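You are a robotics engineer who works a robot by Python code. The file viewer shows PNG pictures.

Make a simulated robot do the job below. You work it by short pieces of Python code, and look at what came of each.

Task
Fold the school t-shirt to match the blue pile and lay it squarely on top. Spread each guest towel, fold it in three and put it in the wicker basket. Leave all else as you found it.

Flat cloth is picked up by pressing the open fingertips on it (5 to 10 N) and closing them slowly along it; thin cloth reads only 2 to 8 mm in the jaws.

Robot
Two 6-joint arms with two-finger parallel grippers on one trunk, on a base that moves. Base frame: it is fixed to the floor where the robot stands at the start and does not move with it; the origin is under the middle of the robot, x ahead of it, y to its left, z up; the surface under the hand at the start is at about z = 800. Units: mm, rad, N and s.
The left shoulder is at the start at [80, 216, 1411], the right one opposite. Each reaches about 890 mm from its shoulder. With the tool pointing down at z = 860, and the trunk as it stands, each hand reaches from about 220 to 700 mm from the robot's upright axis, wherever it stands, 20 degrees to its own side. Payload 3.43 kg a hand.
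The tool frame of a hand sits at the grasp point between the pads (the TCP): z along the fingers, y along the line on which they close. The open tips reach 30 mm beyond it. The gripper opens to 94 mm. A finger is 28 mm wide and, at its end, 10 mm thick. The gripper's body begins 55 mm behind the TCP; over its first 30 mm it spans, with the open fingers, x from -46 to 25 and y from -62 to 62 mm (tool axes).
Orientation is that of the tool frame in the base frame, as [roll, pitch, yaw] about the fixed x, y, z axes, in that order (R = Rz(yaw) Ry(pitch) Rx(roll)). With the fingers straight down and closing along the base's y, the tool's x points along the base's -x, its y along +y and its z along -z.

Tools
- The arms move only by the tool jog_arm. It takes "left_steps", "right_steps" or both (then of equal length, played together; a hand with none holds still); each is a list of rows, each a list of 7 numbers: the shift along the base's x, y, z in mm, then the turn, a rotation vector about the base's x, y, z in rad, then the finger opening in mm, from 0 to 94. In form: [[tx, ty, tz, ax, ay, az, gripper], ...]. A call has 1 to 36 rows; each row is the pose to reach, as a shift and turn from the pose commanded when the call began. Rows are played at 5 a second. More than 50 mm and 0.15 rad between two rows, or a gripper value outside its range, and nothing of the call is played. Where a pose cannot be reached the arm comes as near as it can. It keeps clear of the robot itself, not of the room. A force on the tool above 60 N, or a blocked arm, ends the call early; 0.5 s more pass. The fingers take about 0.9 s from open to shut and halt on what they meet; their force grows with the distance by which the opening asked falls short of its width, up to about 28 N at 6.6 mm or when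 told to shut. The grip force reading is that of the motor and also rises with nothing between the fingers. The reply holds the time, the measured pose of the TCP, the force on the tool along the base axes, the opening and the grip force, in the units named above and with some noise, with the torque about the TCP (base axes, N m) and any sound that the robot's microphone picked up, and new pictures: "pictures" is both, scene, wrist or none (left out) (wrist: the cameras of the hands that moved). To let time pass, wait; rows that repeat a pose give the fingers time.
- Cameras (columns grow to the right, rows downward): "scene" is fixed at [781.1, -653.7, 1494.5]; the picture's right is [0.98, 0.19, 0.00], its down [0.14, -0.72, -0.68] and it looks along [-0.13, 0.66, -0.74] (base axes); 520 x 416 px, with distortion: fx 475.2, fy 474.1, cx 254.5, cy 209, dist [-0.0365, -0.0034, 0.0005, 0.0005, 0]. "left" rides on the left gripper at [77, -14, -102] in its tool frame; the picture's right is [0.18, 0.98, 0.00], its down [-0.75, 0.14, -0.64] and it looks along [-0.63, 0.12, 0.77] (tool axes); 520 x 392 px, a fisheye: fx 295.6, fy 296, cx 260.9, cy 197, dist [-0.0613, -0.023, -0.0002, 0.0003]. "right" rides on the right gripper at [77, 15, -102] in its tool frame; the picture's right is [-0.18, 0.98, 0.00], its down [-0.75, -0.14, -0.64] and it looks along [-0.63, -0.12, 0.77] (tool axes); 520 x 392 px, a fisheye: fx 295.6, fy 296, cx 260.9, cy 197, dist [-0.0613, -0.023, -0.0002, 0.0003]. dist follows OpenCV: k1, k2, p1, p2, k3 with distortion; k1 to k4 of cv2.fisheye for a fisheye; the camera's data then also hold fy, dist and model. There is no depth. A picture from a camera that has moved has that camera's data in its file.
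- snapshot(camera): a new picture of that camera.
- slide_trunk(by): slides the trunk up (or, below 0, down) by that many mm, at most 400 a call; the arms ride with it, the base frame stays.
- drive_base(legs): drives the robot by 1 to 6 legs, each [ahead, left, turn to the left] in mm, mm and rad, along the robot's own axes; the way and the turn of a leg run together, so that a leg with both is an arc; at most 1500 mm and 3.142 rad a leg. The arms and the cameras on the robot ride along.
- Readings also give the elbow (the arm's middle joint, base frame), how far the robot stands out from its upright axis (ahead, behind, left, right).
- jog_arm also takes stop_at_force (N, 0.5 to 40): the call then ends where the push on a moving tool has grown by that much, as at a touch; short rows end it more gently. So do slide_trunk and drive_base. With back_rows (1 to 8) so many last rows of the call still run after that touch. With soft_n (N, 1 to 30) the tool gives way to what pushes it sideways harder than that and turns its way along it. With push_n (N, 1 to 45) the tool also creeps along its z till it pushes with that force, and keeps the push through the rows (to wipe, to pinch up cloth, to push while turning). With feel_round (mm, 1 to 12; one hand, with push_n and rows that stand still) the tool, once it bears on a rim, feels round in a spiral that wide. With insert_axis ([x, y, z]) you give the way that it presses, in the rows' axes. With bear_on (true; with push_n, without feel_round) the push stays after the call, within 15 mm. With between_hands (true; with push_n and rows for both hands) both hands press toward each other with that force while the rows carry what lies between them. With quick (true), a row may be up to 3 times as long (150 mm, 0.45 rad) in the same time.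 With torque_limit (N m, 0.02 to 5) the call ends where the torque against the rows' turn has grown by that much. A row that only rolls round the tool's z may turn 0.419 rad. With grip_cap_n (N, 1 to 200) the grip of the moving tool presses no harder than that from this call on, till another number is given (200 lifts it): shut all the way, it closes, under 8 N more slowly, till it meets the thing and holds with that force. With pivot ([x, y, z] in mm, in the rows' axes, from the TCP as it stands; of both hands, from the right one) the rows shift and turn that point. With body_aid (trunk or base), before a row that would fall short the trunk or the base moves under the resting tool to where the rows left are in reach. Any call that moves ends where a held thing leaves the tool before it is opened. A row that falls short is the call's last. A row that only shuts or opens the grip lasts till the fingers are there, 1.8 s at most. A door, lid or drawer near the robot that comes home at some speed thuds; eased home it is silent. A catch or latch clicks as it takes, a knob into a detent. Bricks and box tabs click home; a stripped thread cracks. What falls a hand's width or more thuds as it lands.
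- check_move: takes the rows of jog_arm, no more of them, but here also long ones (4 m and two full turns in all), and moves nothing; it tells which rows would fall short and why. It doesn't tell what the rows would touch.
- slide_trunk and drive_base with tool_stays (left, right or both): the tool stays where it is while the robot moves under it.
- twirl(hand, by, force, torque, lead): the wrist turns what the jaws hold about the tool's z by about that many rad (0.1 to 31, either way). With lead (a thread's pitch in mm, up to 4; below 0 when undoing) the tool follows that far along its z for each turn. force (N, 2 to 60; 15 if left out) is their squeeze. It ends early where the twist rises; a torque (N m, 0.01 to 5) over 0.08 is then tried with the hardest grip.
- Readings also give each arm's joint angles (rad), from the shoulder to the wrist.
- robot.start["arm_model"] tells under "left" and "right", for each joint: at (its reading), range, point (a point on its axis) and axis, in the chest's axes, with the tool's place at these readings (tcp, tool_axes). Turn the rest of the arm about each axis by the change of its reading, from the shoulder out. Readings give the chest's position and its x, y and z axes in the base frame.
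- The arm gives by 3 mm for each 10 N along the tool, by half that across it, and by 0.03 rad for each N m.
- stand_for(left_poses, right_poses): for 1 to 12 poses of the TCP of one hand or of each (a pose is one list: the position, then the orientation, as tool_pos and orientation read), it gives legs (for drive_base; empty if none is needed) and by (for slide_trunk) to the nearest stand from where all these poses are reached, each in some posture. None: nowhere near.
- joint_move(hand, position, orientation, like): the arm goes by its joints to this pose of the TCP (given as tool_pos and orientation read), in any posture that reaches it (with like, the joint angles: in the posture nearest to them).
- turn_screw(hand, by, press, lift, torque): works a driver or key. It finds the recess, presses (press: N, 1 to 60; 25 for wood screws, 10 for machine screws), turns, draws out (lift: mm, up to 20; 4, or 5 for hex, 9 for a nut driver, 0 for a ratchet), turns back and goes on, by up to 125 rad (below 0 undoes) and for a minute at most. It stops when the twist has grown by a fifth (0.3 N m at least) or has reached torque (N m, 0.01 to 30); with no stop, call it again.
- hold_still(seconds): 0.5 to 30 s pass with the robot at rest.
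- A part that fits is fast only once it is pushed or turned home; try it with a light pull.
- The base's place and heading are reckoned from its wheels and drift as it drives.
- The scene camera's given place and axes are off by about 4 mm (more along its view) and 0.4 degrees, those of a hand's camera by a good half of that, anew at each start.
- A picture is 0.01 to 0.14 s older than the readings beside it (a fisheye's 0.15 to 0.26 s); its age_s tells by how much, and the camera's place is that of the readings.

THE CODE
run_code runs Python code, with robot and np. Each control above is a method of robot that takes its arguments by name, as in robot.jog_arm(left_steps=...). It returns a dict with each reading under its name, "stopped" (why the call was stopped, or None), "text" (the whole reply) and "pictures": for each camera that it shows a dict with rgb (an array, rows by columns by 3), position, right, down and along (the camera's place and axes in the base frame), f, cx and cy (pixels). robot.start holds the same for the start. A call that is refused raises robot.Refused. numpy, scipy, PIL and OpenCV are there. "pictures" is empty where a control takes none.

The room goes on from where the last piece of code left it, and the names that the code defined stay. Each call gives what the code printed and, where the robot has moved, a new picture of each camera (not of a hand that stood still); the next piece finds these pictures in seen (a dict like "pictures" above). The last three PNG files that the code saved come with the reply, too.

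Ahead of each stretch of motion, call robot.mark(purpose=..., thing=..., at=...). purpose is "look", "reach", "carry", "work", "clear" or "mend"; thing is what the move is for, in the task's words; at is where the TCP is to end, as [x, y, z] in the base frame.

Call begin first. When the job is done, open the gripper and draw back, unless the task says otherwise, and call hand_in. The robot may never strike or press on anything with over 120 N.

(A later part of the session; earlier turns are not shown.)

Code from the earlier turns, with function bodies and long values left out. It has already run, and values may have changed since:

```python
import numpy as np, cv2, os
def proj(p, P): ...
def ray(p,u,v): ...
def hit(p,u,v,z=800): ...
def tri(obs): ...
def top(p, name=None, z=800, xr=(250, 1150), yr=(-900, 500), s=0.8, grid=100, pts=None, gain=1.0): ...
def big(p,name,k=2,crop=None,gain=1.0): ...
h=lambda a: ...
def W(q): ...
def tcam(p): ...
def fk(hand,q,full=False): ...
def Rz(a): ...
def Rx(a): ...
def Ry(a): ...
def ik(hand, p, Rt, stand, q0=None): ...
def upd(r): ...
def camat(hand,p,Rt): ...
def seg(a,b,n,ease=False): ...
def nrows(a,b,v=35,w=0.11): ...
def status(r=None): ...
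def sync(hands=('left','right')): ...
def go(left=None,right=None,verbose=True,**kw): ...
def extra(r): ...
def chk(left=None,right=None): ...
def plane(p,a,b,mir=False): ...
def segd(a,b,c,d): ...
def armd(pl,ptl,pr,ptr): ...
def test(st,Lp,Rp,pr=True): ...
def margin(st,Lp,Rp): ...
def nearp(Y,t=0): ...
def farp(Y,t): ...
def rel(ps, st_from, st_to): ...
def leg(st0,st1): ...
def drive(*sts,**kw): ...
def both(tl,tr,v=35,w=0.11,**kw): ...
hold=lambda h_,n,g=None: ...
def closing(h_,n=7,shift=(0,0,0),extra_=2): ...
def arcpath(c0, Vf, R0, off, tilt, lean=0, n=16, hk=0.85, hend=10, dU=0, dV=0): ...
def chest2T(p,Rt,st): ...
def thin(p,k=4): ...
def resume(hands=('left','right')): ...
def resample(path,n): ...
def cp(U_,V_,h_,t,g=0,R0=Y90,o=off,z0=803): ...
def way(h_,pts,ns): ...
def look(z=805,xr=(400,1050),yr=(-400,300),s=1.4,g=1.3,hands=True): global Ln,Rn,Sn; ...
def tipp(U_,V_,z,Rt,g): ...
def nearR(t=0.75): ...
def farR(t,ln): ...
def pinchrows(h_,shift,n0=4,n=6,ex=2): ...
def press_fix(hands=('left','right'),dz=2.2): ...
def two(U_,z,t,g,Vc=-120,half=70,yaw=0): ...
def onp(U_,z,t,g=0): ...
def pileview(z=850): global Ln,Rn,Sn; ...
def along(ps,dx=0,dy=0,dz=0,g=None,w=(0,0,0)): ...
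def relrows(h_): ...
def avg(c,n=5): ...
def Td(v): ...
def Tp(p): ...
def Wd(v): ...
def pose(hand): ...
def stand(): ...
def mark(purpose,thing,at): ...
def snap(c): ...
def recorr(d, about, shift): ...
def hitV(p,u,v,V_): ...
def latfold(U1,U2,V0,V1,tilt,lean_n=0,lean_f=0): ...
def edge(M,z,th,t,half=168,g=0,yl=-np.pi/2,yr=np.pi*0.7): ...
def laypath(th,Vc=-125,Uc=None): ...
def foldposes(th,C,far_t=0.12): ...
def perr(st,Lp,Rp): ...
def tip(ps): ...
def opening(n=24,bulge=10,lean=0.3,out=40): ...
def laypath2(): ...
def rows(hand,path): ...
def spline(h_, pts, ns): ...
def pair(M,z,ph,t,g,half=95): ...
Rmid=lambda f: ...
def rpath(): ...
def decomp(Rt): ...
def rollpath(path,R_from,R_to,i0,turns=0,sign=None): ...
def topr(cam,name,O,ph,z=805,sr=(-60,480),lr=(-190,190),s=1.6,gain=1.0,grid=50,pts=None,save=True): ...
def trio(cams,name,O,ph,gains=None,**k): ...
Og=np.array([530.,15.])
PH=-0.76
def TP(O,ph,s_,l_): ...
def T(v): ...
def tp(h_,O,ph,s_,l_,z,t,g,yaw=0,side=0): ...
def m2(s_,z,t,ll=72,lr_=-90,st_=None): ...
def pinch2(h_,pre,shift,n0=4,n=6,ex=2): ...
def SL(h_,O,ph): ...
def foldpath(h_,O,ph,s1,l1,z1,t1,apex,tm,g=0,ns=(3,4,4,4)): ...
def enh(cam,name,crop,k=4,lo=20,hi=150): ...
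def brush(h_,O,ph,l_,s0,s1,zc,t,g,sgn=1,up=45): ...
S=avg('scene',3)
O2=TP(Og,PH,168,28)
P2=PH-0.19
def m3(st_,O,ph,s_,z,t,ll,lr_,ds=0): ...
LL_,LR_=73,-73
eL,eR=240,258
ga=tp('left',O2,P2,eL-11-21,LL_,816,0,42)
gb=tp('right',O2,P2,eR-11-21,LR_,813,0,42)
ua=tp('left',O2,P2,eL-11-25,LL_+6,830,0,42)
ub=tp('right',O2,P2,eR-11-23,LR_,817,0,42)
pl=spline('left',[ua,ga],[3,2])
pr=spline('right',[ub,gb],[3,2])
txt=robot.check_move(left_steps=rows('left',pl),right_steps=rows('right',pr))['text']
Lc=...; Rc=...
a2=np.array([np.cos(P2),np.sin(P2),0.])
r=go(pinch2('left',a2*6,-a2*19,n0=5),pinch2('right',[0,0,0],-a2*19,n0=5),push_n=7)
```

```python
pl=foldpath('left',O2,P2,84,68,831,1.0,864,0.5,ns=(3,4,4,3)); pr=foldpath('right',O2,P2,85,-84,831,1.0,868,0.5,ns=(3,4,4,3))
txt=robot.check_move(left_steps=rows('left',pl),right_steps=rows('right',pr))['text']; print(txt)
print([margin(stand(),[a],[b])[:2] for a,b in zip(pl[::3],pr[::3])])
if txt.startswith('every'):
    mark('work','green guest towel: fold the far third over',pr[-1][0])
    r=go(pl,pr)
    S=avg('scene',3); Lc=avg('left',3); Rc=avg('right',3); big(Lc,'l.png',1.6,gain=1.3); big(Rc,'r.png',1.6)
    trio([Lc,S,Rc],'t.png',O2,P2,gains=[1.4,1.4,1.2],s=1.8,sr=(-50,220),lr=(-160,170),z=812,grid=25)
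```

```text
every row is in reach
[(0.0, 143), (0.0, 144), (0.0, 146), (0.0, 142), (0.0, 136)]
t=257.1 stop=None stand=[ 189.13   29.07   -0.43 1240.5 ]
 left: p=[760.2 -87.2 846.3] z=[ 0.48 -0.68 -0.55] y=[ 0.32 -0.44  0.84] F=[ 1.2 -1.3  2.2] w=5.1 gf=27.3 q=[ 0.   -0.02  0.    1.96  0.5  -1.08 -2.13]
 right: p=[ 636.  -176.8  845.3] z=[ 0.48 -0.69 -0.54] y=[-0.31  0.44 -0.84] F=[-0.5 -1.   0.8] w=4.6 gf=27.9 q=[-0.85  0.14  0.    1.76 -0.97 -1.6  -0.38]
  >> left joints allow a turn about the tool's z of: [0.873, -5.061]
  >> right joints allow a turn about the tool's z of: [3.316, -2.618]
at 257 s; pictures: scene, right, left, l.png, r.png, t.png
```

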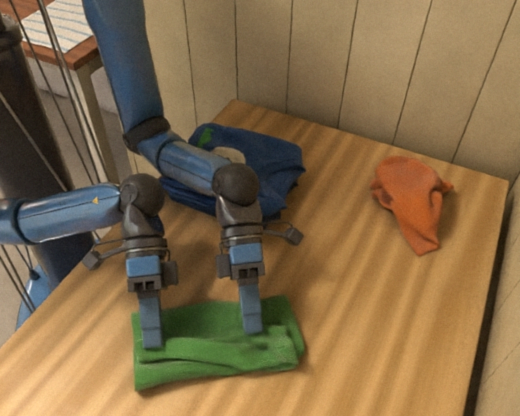

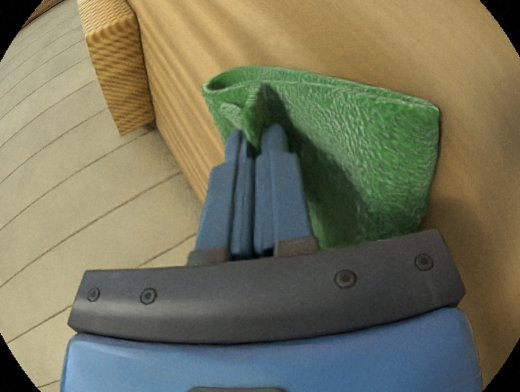

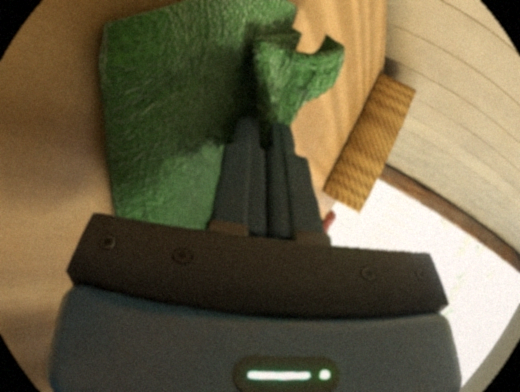

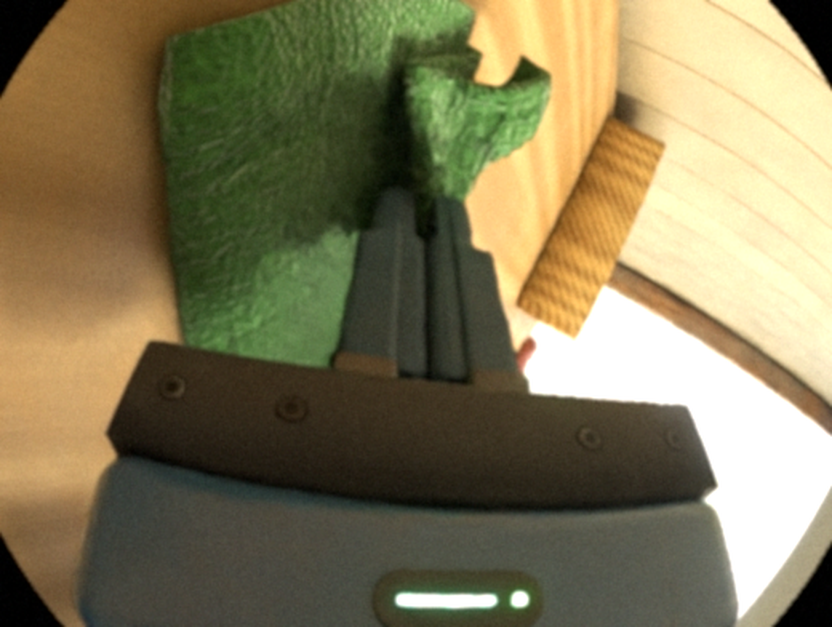

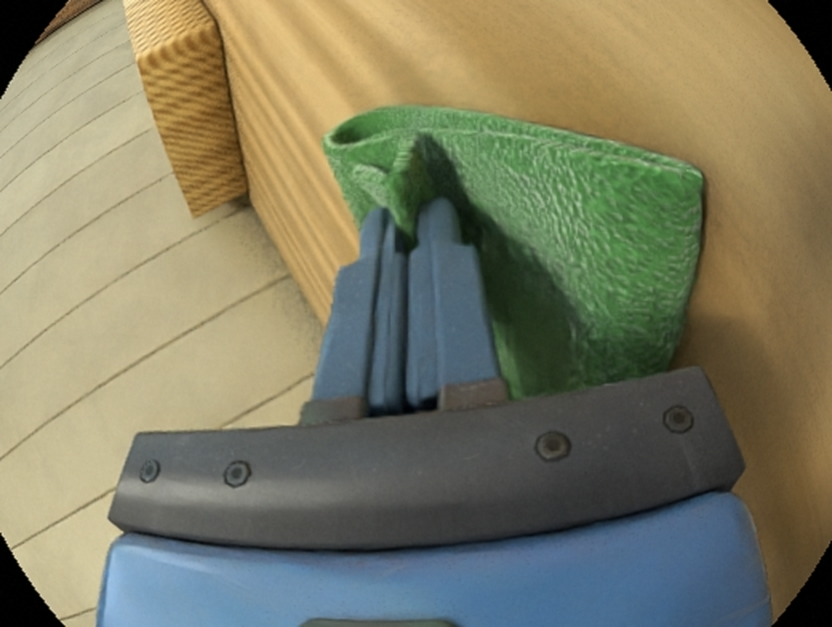

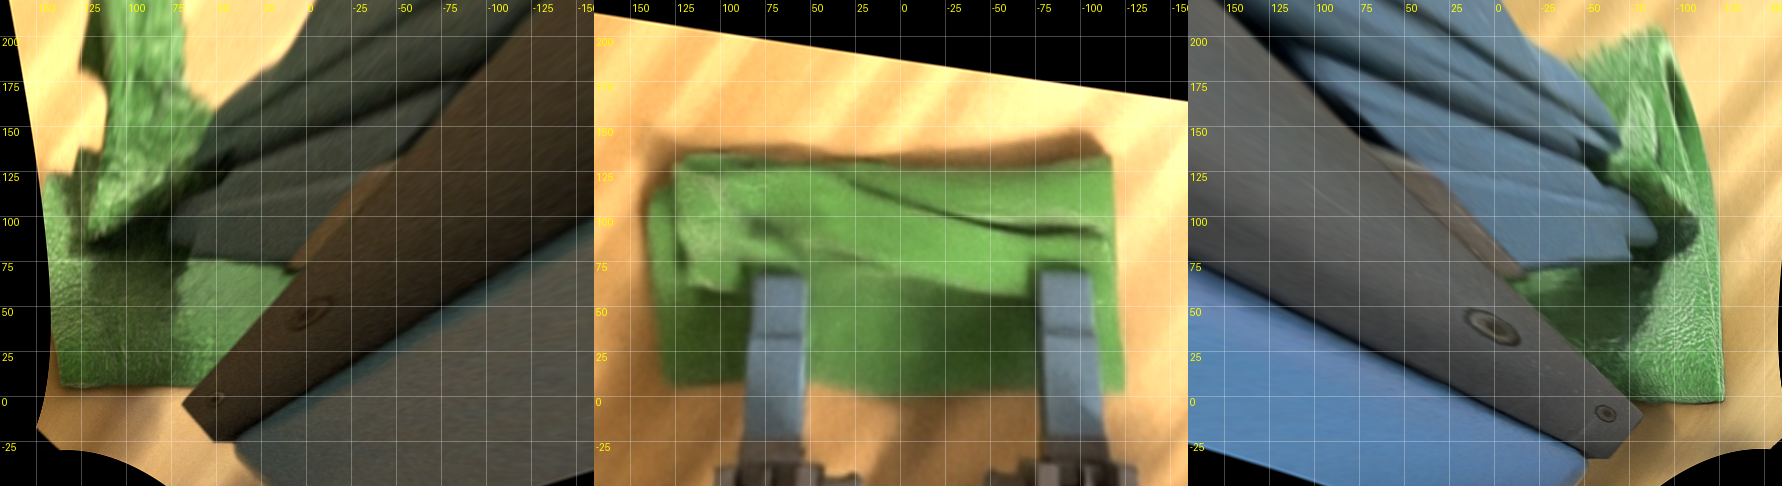

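```python
ga=tp('left',O2,P2,88,68,848,0.85,50); gb=tp('right',O2,P2,89,-84,848,0.85,50)
pl=spline('left',[ga],[4]); pr=spline('right',[gb],[4])
mark('clear','green guest towel: let go of the flap',gb[0])
r=go(pl,pr)
S=avg('scene',3); Lc=avg('left',3); Rc=avg('right',3); big(Lc,'l.png',1.6,gain=1.3); big(Rc,'r.png',1.6)
big(S,'s.png',4,crop=(110,270,330,410),gain=1.3)
```

```text
t=258.4 stop=None stand=[ 189.13   29.07   -0.43 1240.5 ]
 left: p=[763.9 -92.7 866.6] z=[ 0.43 -0.6  -0.67] y=[ 0.39 -0.55  0.74] F=[ 1.4 -1.3 -1.3] w=49.6 gf=0.1 q=[-0.03  0.08  0.    2.    0.37 -1.32 -2.01]
 right: p=[ 640.1 -182.8  866. ] z=[ 0.43 -0.61 -0.66] y=[-0.38  0.54 -0.75] F=[ 0.8 -1.  -1.8] w=50.4 gf=0.0 q=[-0.79  0.19  0.    1.85 -0.82 -1.71 -0.52]
  >> left joints allow a turn about the tool's z of: [0.873, -4.887]
  >> right joints allow a turn about the tool's z of: [3.491, -2.443]
at 258 s; pictures: scene, right, left, l.png, r.png, s.png
```

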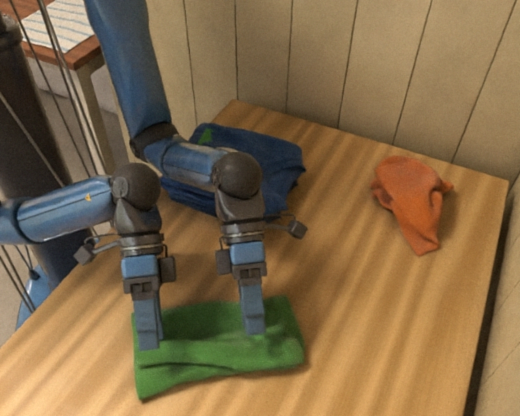

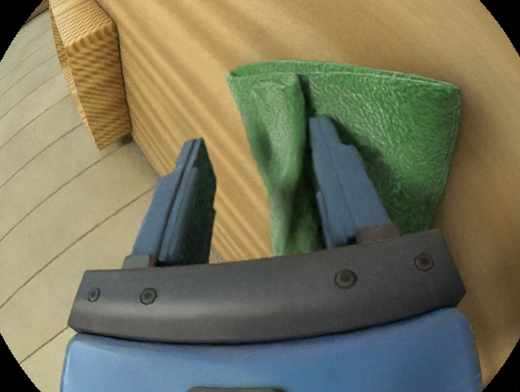

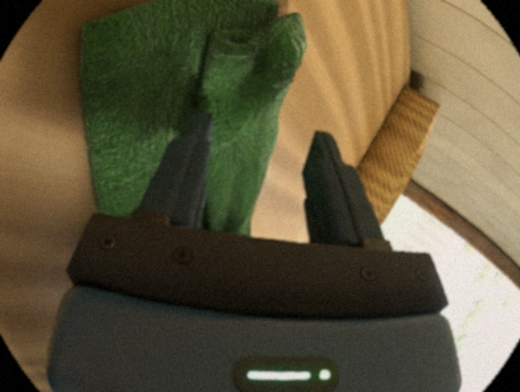

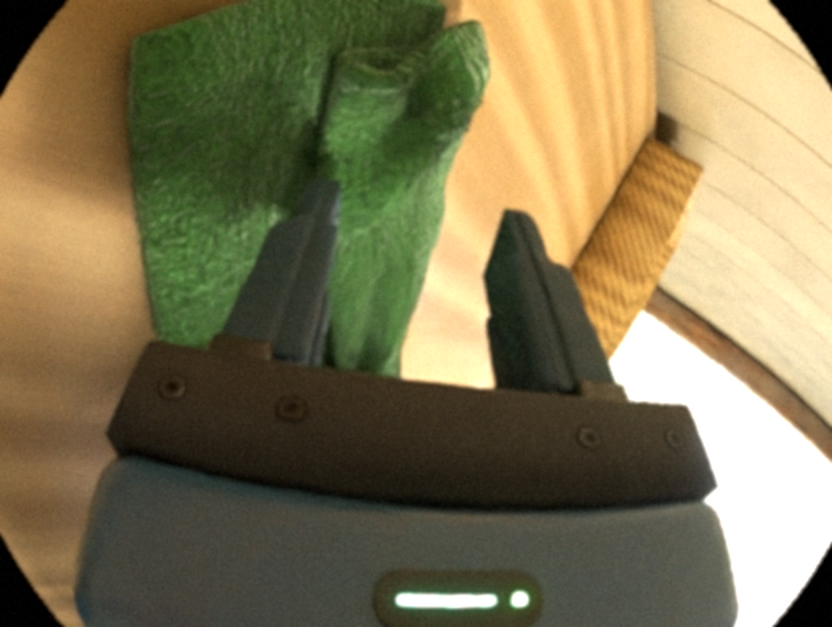

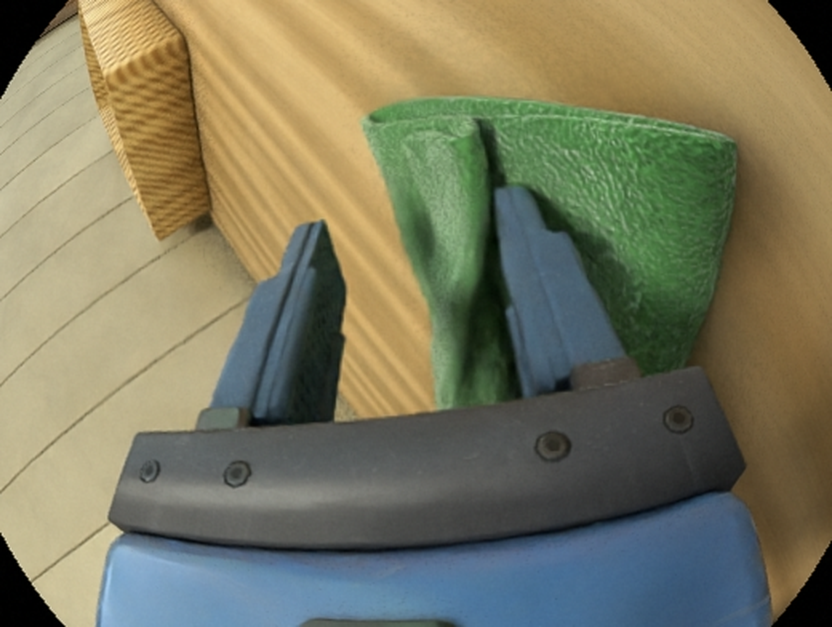

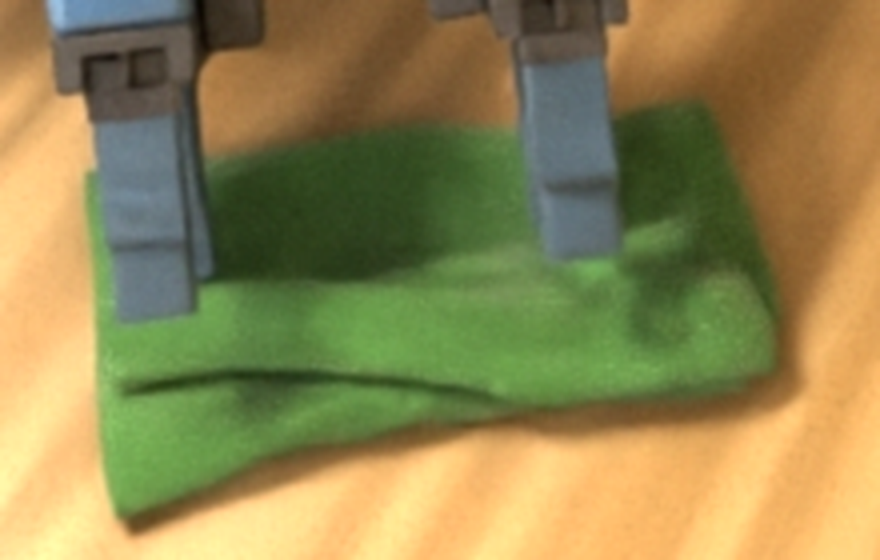

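```python
def sl3(P,O,ph):
    v=np.asarray(P)[:2]-np.asarray(O); return np.round([v@[np.cos(ph),np.sin(ph)],v@[-np.sin(ph),np.cos(ph)],P[2]],1)
def tr(obs):
    x=tri(obs); return x[0] if isinstance(x,tuple) else x
print('lip corner R',sl3(tr([(S,141.3,367),(Rc,253,84)]),O2,P2))
print('fold corner R',sl3(tr([(S,141.3,399),(Rc,230,75)]),O2,P2))
print('near fold corner R',sl3(tr([(S,132,314),(Rc,459,87)]),O2,P2))
print('near fold corner L',sl3(tr([(S,285,296),(Lc,83,25)]),O2,P2))
print('curl L',sl3(tr([(S,299,345),(Lc,296,15)]),O2,P2))
for zt in (1340,1400,1450):
    s2=(189,29,-0.43,zt)
    print(zt,[(s_,t,)+tuple(float(x) for x in m3(s2,O2,P2,s_,z,t,85,-85)) for s_,z,t in ((120,826,-0.12),(50,826,-0.12),(-20,826,-0.12),(-20,826,0),(10,803,0.13))])
trio([Lc,S,Rc],'t.png',O2,P2,gains=[1.4,1.4,1.2],s=1.8,sr=(-50,220),lr=(-160,170),z=822,grid=25)
```

```text
lip corner R [ 106.9 -108.5  826.6]
fold corner R [ 148.5 -108.6  813.8]
near fold corner R [   0.8 -124.9  804.6]
near fold corner L [  7.7 131.8 809. ]
curl L [109.3 134.3 833.2]
1340 [(120, -0.12, 0.0, 161.0, 0.17, 0.85), (50, -0.12, 0.0, 158.0, 0.11, 1.27), (-20, -0.12, 0.0, 154.0, 0.04, 1.57), (-20, 0, 0.0, 153.0, 0.11, 1.67), (10, 0.13, 0.0, 154.0, 0.24, 1.61)]
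1400 [(120, -0.12, 0.0, 162.0, 0.36, 0.48), (50, -0.12, 0.0, 159.0, 0.29, 1.08), (-20, -0.12, 0.0, 155.0, 0.22, 1.4), (-20, 0, 0.0, 153.0, 0.29, 1.51), (10, 0.13, 0.0, 153.0, 0.42, 1.43)]
1450 [(120, -0.12, 15.6, 163.0, 0.55, 0.3), (50, -0.12, 0.0, 160.0, 0.46, 0.85), (-20, -0.12, 0.0, 156.0, 0.38, 1.22), (-20, 0, 0.0, 154.0, 0.45, 1.34), (10, 0.13, 0.0, 154.0, 0.59, 1.24)]
at 258 s; pictures: t.png
```

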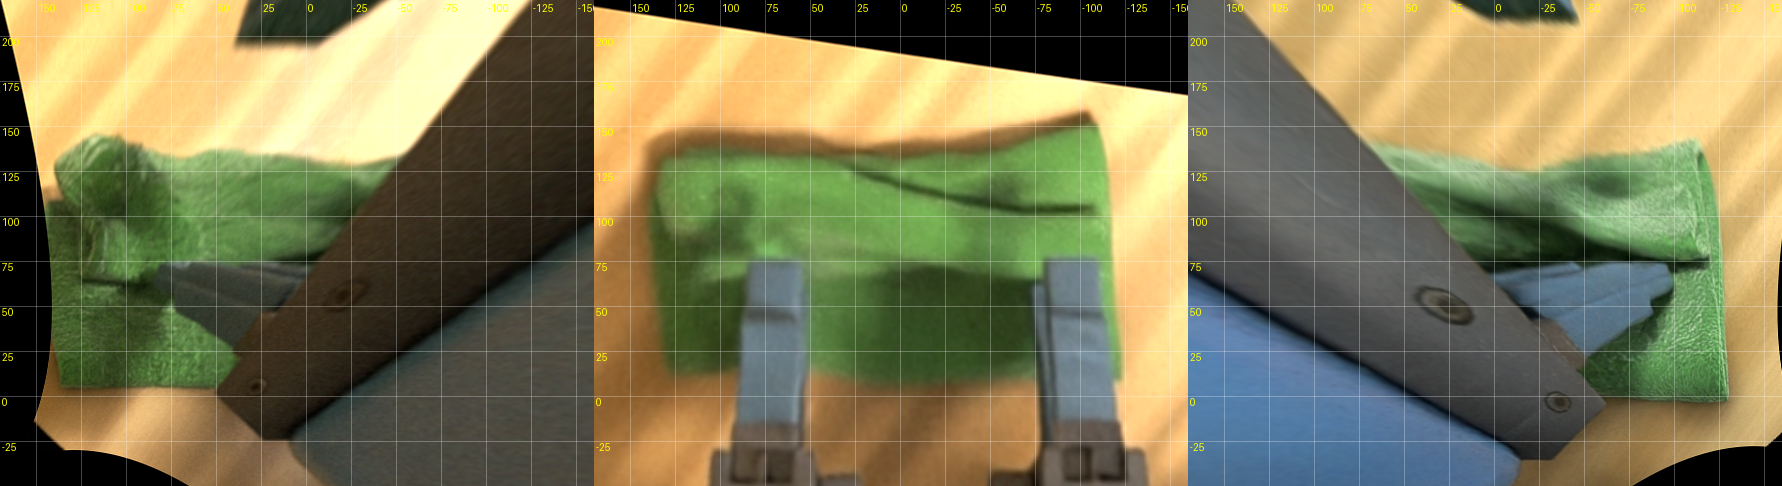

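```python
mark('work','green guest towel: smooth the top flap out',tp('right',O2,P2,-50,-85,850,0,84)[0])
r=robot.slide_trunk(by=115,tool_stays='both'); upd(r); sync(); status()
g_=80
def br2(h_,l_,s0,z0):
    W_=[tp(h_,O2,P2,s0-40-2,l_,862,0.35,g_),tp(h_,O2,P2,s0-40+3,l_,845,-0.08,g_),tp(h_,O2,P2,s0-40,l_,z0+6,-0.12,g_),tp(h_,O2,P2,30,l_,z0+5,-0.12,g_),tp(h_,O2,P2,-42,l_,z0+2,-0.12,g_),tp(h_,O2,P2,-50,l_,855,0.05,g_)]
    return spline(h_,W_,[4,4,2,6,6,3])
pl=br2('left',88,146,823); pr=br2('right',-85,128,822.5)
txt=robot.check_move(left_steps=rows('left',pl),right_steps=rows('right',pr))['text']; print(txt)
if txt.startswith('every'):
    r=go(pl,pr)
    S=avg('scene',3); Lc=avg('left',3); Rc=avg('right',3)
    big(S,'s.png',4,crop=(100,260,330,410),gain=1.3)
    trio([Lc,S,Rc],'t.png',O2,P2,gains=[1.4,1.4,1.2],s=1.8,sr=(-70,200),lr=(-160,170),z=815,grid=25)
```

```text
t=260.7 stop=None stand=[ 189.13   29.07   -0.43 1356.  ]
 left: p=[764.7 -93.  865.5] z=[ 0.43 -0.61 -0.67] y=[ 0.39 -0.54  0.74] F=[ 1.1 -1.9 -1.4] w=49.6 gf=0.0 q=[-0.03  0.02  0.    1.7   0.44 -0.99 -2.17]
 right: p=[ 640.7 -182.9  864.8] z=[ 0.43 -0.61 -0.66] y=[-0.38  0.54 -0.75] F=[ 0.7 -0.7  0.1] w=50.4 gf=0.0 q=[-0.79  0.14  0.    1.55 -0.82 -1.46 -0.25]
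every row is in reach
t=266.3 stop=None stand=[ 189.11   29.17   -0.43 1355.9 ]
 left: p=[711.7  13.  885.6] z=[ 0.03 -0.04 -1.  ] y=[ 0.58 -0.81  0.05] F=[ 0.8 -1.4  1.2] w=79.6 gf=0.0 q=[-0.02  0.13  0.    1.83  0.03 -1.92 -2.06]
 right: p=[571.3 -87.3 886.2] z=[ 0.03 -0.04 -1.  ] y=[-0.58  0.81 -0.05] F=[-0.1 -0.8 -0.3] w=80.1 gf=0.0 q=[-0.73  0.18  0.    1.77 -0.05 -1.94 -0.34]
  >> left joints allow a turn about the tool's z of: [0.873, -5.061]
  >> right joints allow a turn about the tool's z of: [3.316, -2.618]
at 266 s; pictures: scene, right, left, s.png, t.png
```

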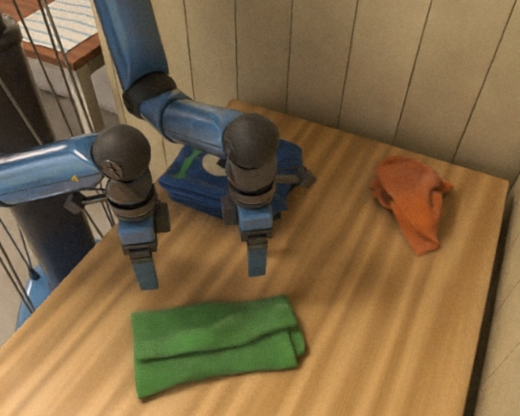

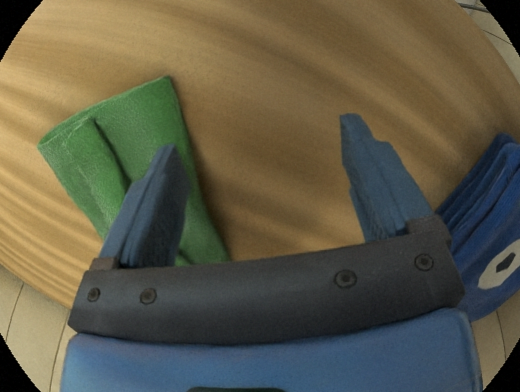

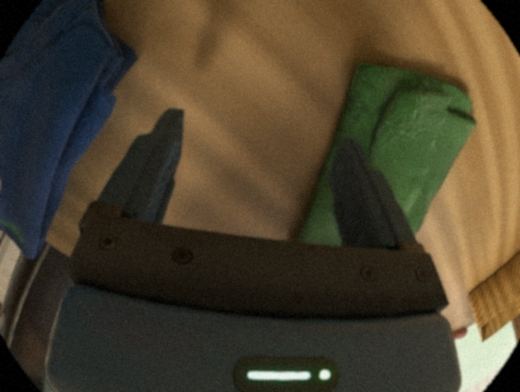

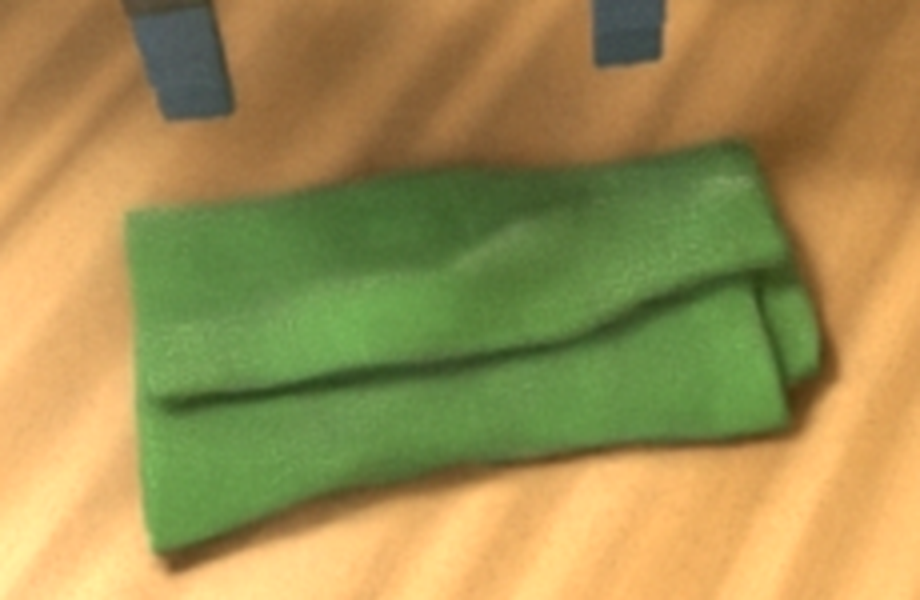

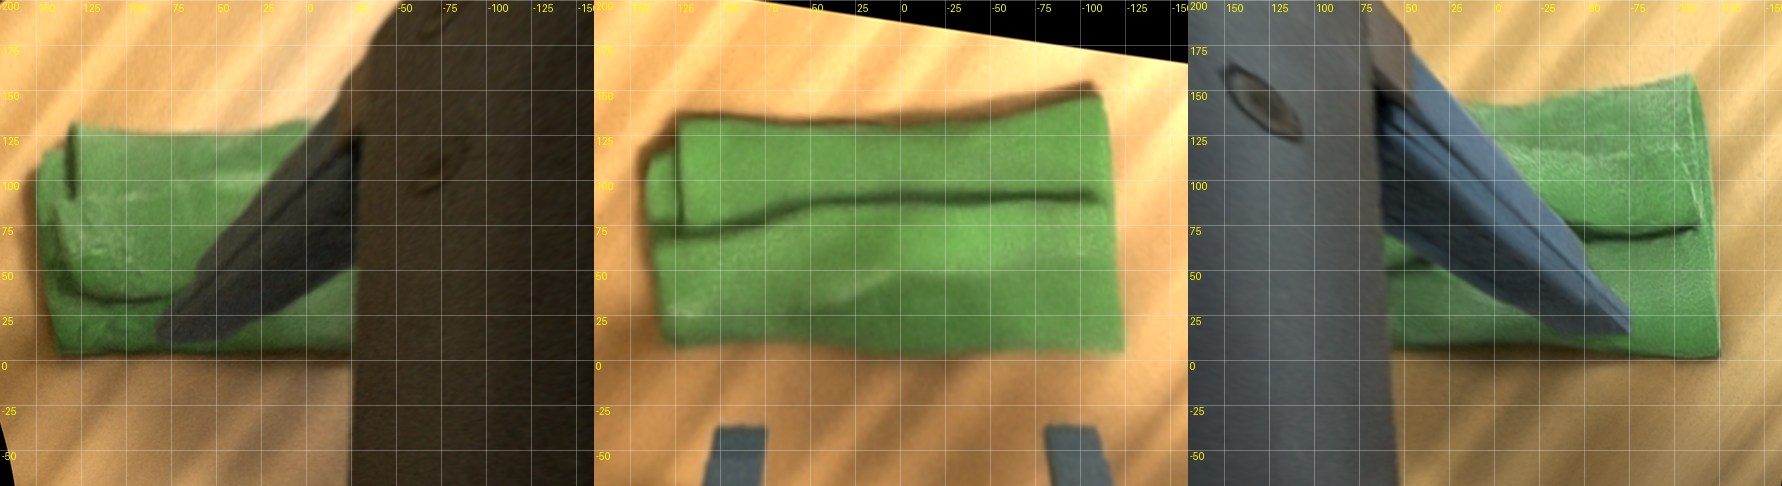

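```python
Rc=avg('right',6); Lc=avg('left',6); S=avg('scene',6)
enh(Rc,'r.png',(20,60,200,240),5,35,150); enh(Lc,'l.png',(320,50,490,220),5,30,130); enh(S,'s.png',(120,280,320,410),5,60,150)
```

```text
at 266 s; pictures: r.png, l.png, s.png
```

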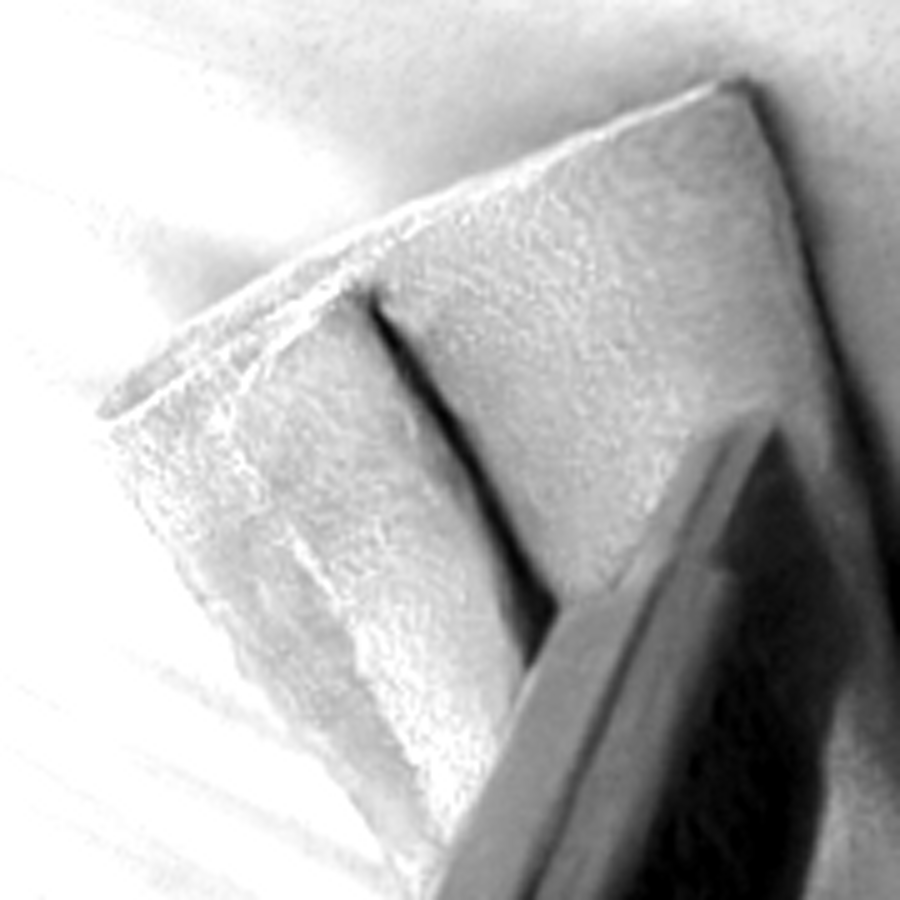

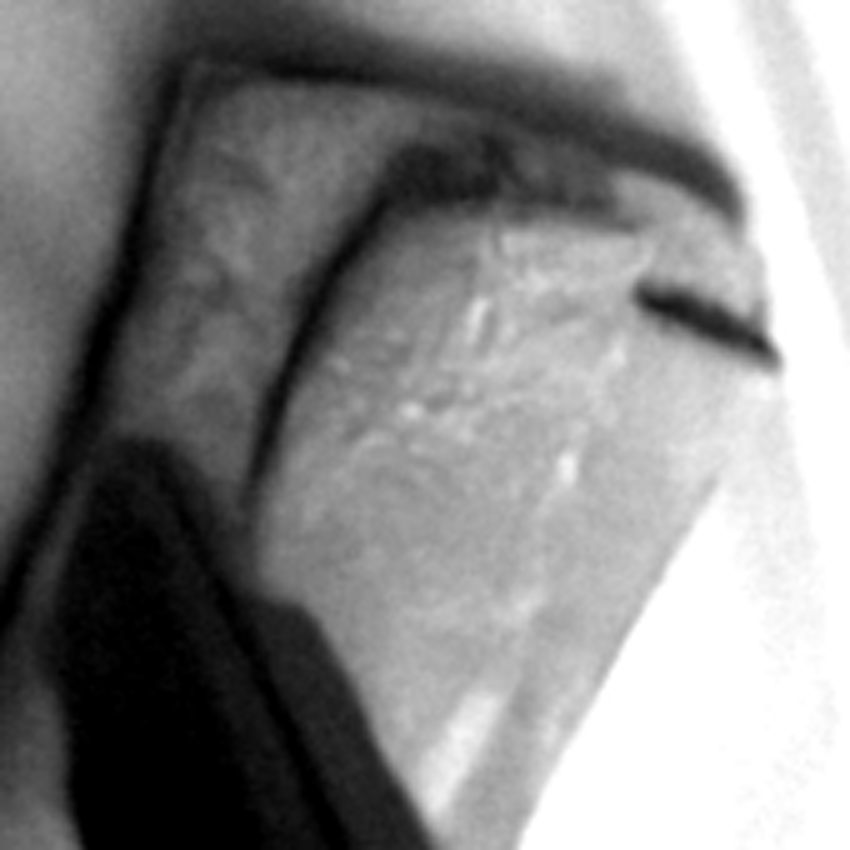

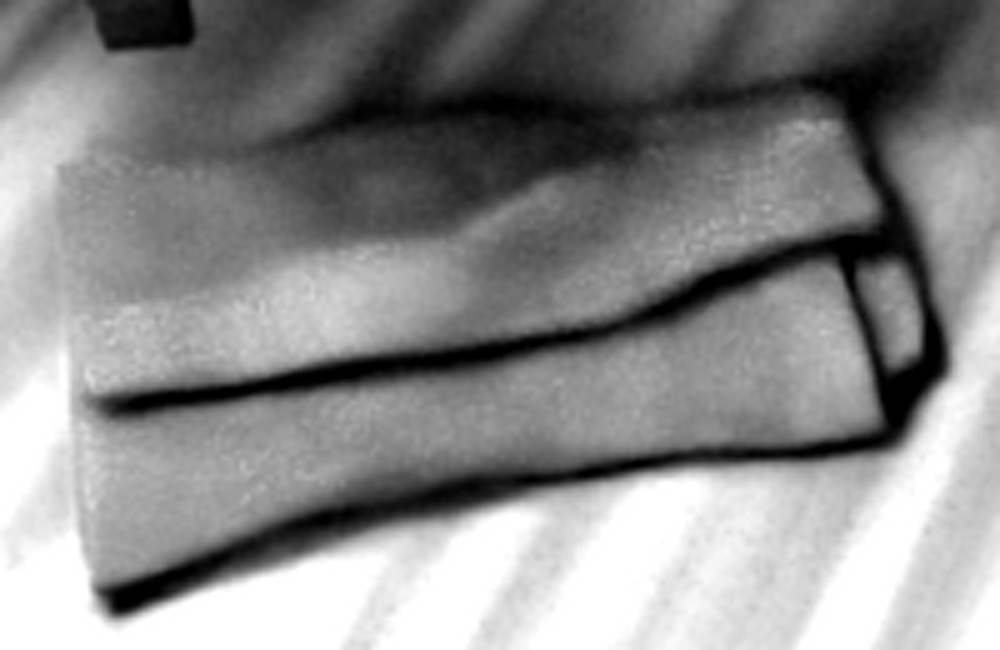

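```python
def px(x,y,crop,k): return (crop[0]+(x+.5)/k-.5,crop[1]+(y+.5)/k-.5)
cr,cl,cs=(20,60),(320,50),(120,280)
print('lip free corner R',sl3(tr([(S,)+px(88,385,cs,5),(Rc,)+px(215,410,cr,5)]),O2,P2))
print('lip fold R',sl3(tr([(S,)+px(90,312,cs,5),(Rc,)+px(335,300,cr,5)]),O2,P2))
print('far fold R',sl3(tr([(S,)+px(100,580,cs,5),(Rc,)+px(100,420,cr,5)]),O2,P2))
print('near fold R',sl3(tr([(S,)+px(60,168,cs,5),(Rc,)+px(725,85,cr,5)]),O2,P2))
print('lip free corner L',sl3(tr([(S,)+px(878,218,cs,5),(Lc,)+px(648,240,cl,5)]),O2,P2))
print('far fold L',sl3(tr([(S,)+px(880,425,cs,5),(Lc,)+px(775,372,cl,5)]),O2,P2))
print('near fold L',sl3(tr([(S,)+px(825,88,cs,5),(Lc,)+px(195,72,cl,5)]),O2,P2))
print('lip fold L',sl3(tr([(S,)+px(835,122,cs,5),(Lc,)+px(420,215,cl,5)]),O2,P2))
```

```text
lip free corner R [  93.7 -110.1  836.9]
lip fold R [  66.9 -114.1  828.8]
far fold R [ 145.5 -110.3  819.2]
near fold R [   5.2 -124.5  813.9]
lip free corner L [ 71.8 136.5 830.5]
far fold L [130.7 124.5 813.7]
near fold L [  7.8 132.1 805.1]
lip fold L [ 34.5 128.2 828.2]
at 266 s; pictures: none, as the robot has not moved
```

```python
g_=70
def br3(h_,l_,s0,z0,z1):
    hs=g_/2
    W_=[tp(h_,O2,P2,s0-hs-25,l_,856,-0.08,g_),tp(h_,O2,P2,s0-hs+3,l_,842,-0.14,g_),tp(h_,O2,P2,s0-hs,l_,z0+6,-0.15,g_),tp(h_,O2,P2,15,l_,z1+6.5,-0.15,g_),tp(h_,O2,P2,-38,l_,z1+6,-0.15,g_),tp(h_,O2,P2,-44,l_,850,0.0,g_)]
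    return spline(h_,W_,[4,3,2,6,5,3])
pl=br3('left',92,90,816,815); pr=br3('right',-88,112,816.5,815)
txt=robot.check_move(left_steps=rows('left',pl),right_steps=rows('right',pr))['text']; print(txt)
if txt.startswith('every'):
    mark('work','green guest towel: smooth the top flap out',pr[-1][0])
    r=go(pl,pr)
    S=avg('scene',3); Lc=avg('left',3); Rc=avg('right',3)
    big(S,'s.png',4,crop=(100,260,330,410),gain=1.3)
    trio([Lc,S,Rc],'t.png',O2,P2,gains=[1.4,1.4,1.2],s=1.8,sr=(-70,200),lr=(-160,170),z=815,grid=25)
```

```text
every row is in reach
t=271.4 stop=None stand=[ 189.11   29.17   -0.43 1355.9 ]
 left: p=[720.2   9.7 881. ] z=[-0. -0. -1.] y=[ 0.58 -0.81  0.  ] F=[ 0.5 -0.6  0.4] w=69.6 gf=0.1 q=[-0.03  0.18  0.    1.76  0.01 -1.94 -2.06]
 right: p=[573.6 -95.7 881.1] z=[ 0.  0. -1.] y=[-0.58  0.81  0.  ] F=[-0.1 -0.3  0.3] w=70.0 gf=0.0 q=[-0.68  0.19  0.    1.75  0.   -1.94 -0.36]
  >> left joints allow a turn about the tool's z of: [0.873, -5.061]
  >> right joints allow a turn about the tool's z of: [3.316, -2.618]
at 271 s; pictures: scene, right, left, s.png, t.png
```

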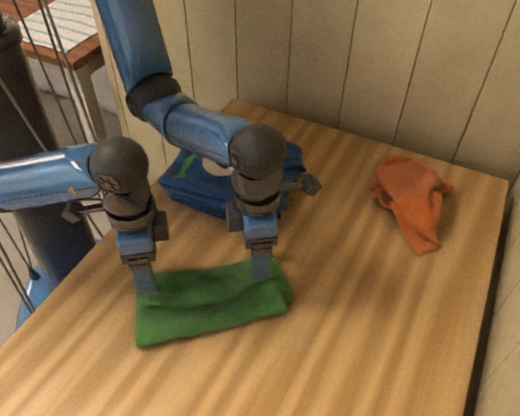

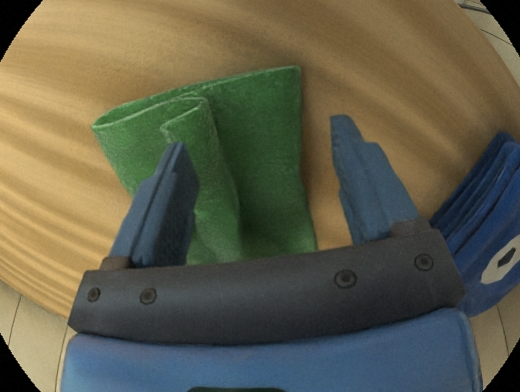

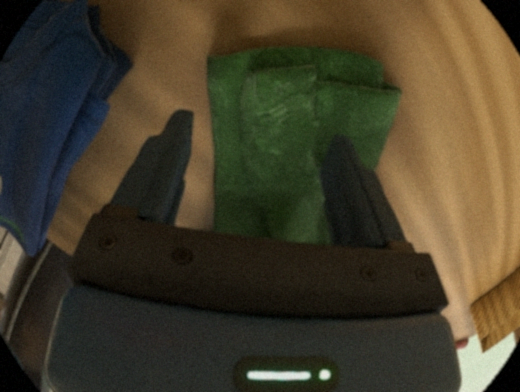

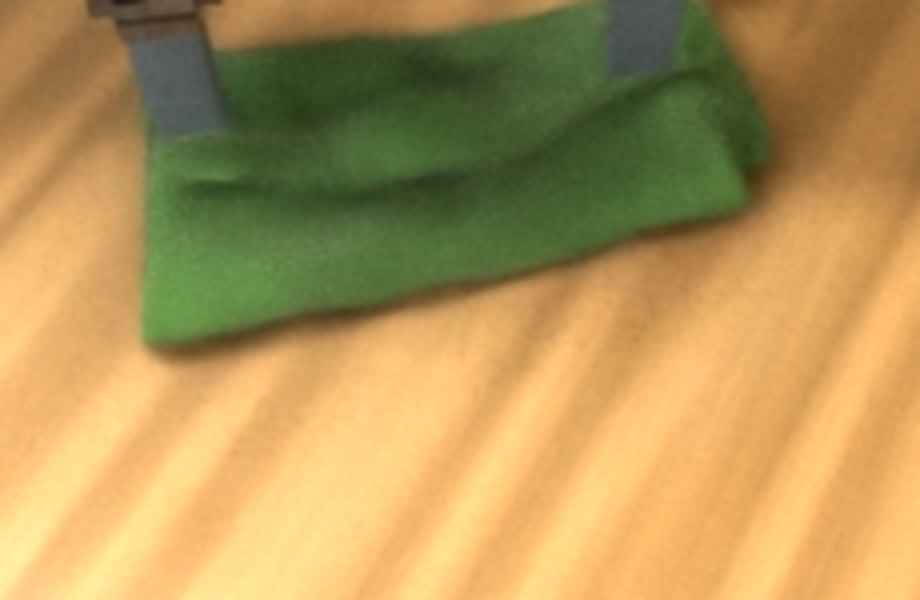

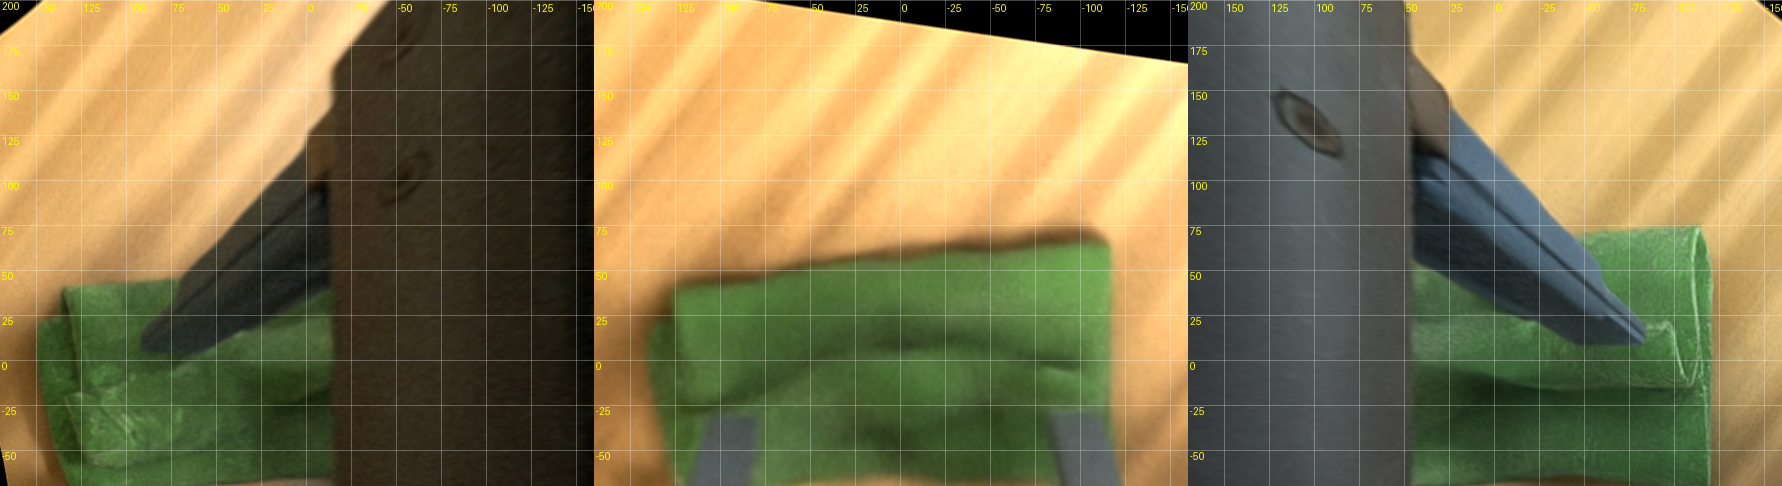

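```python
Rc=avg('right',6); Lc=avg('left',6); S=avg('scene',6)
cr,cl,cs=(80,50),(190,30),(120,240)
enh(Rc,'r.png',(80,50,320,270),4,30,135); enh(Lc,'l.png',(190,30,420,250),4,20,95); enh(S,'s.png',(120,240,310,360),5,45,140)
```

```text
at 271 s; pictures: r.png, l.png, s.png
```

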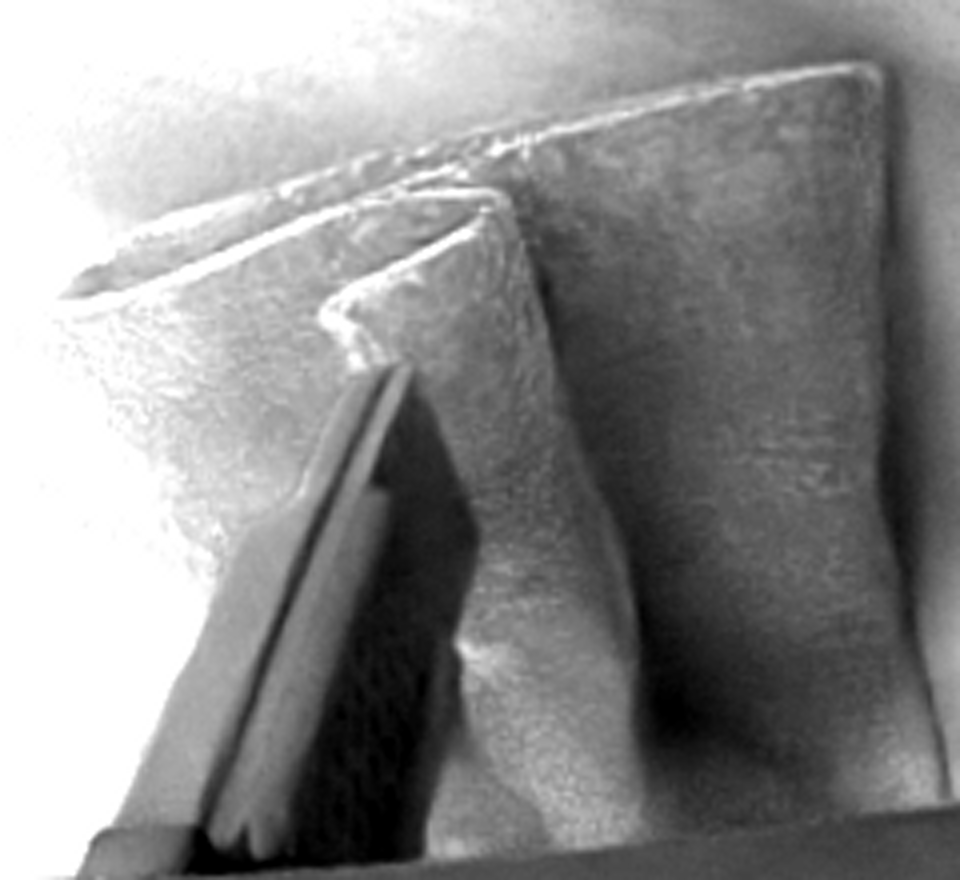

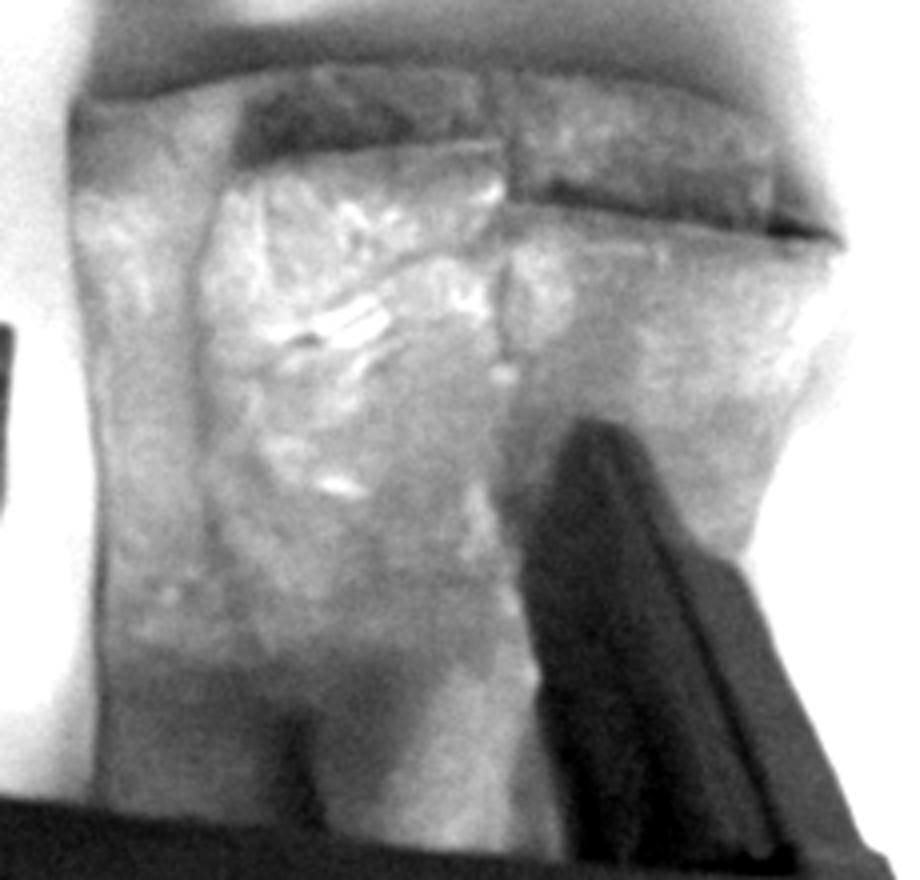

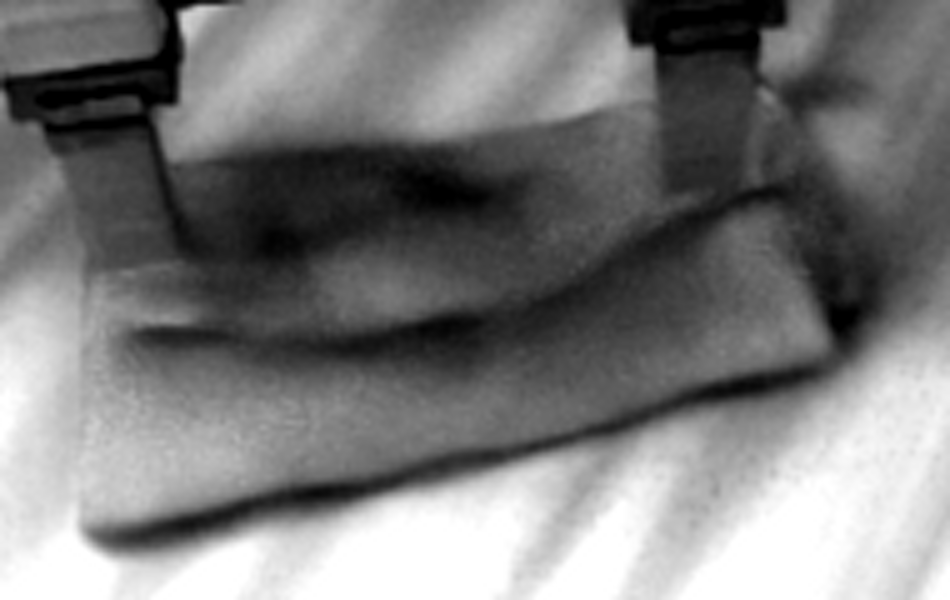

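```python
print('lip free corner R',sl3(tr([(S,)+px(112,310,cs,5),(Rc,)+px(322,318,cr,4)]),O2,P2))
print('far fold R',sl3(tr([(S,)+px(84,522,cs,5),(Rc,)+px(58,308,cr,4)]),O2,P2))
print('lip free corner L',sl3(tr([(S,)+px(778,180,cs,5),(Lc,)+px(500,148,cl,4)]),O2,P2))
print('far fold L',sl3(tr([(S,)+px(828,350,cs,5),(Lc,)+px(838,255,cl,4)]),O2,P2))
for z in (824,832):
    print(z,'R',[sl3(np.r_[hit(Rc,*px(x,y,cr,4),z)[:2],z],O2,P2)[:2] for x,y in ((322,318),(360,375),(460,650),(505,205),(560,400),(635,640))])
    print(z,'L',[sl3(np.r_[hit(Lc,*px(x,y,cl,4),z)[:2],z],O2,P2)[:2] for x,y in ((500,150),(495,350),(500,520),(530,680),(215,250),(205,420),(240,600))])
print('near',[sl3(np.r_[hit(Rc,*px(x,y,cr,4),808)[:2],808],O2,P2)[:2] for x,y in ((882,70),(880,480),(945,790))],[sl3(np.r_[hit(Lc,*px(x,y,cl,4),808)[:2],808],O2,P2)[:2] for x,y in ((75,105),(98,450),(100,780))])
```

```text
lip free corner R [   6.3 -104.6  843.5]
far fold R [  65.5 -114.3  822.2]
lip free corner L [-24.5 126.4 820.6]
far fold L [ 37.7 128.1 815.3]
824 R [array([ 17. , -99.7]), array([ 14.3, -88.3]), array([ 16.9, -28.4]), array([ -16.7, -110.7]), array([-16.2, -76.7]), array([-16.2, -24.9])]
824 L [array([-22.2, 134.8]), array([-14.7, 103.9]), array([-5.4, 74.6]), array([10.3, 42.7]), array([-58.1, 111.4]), array([-55.1,  83.5]), array([-44.1,  50.5])]
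832 R [array([  13.2, -103. ]), array([ 10.6, -92.2]), array([ 13.1, -35.3]), array([ -18.8, -113.4]), array([-18.4, -81.2]), array([-18.4, -32. ])]
832 L [array([-24.1, 136.5]), array([-17. , 107.2]), array([-8.1, 79.4]), array([ 6.8, 49.1]), array([-58.2, 114.3]), array([-55.3,  87.8]), array([-44.9,  56.5])]
near [array([ -74.1, -116.4]), array([-64.4, -40.7]), array([-71.2,  48.9])] [array([-83. , 126.5]), array([-72.,  66.]), array([-64.4, -14.2])]
at 271 s; pictures: none, as the robot has not moved
```

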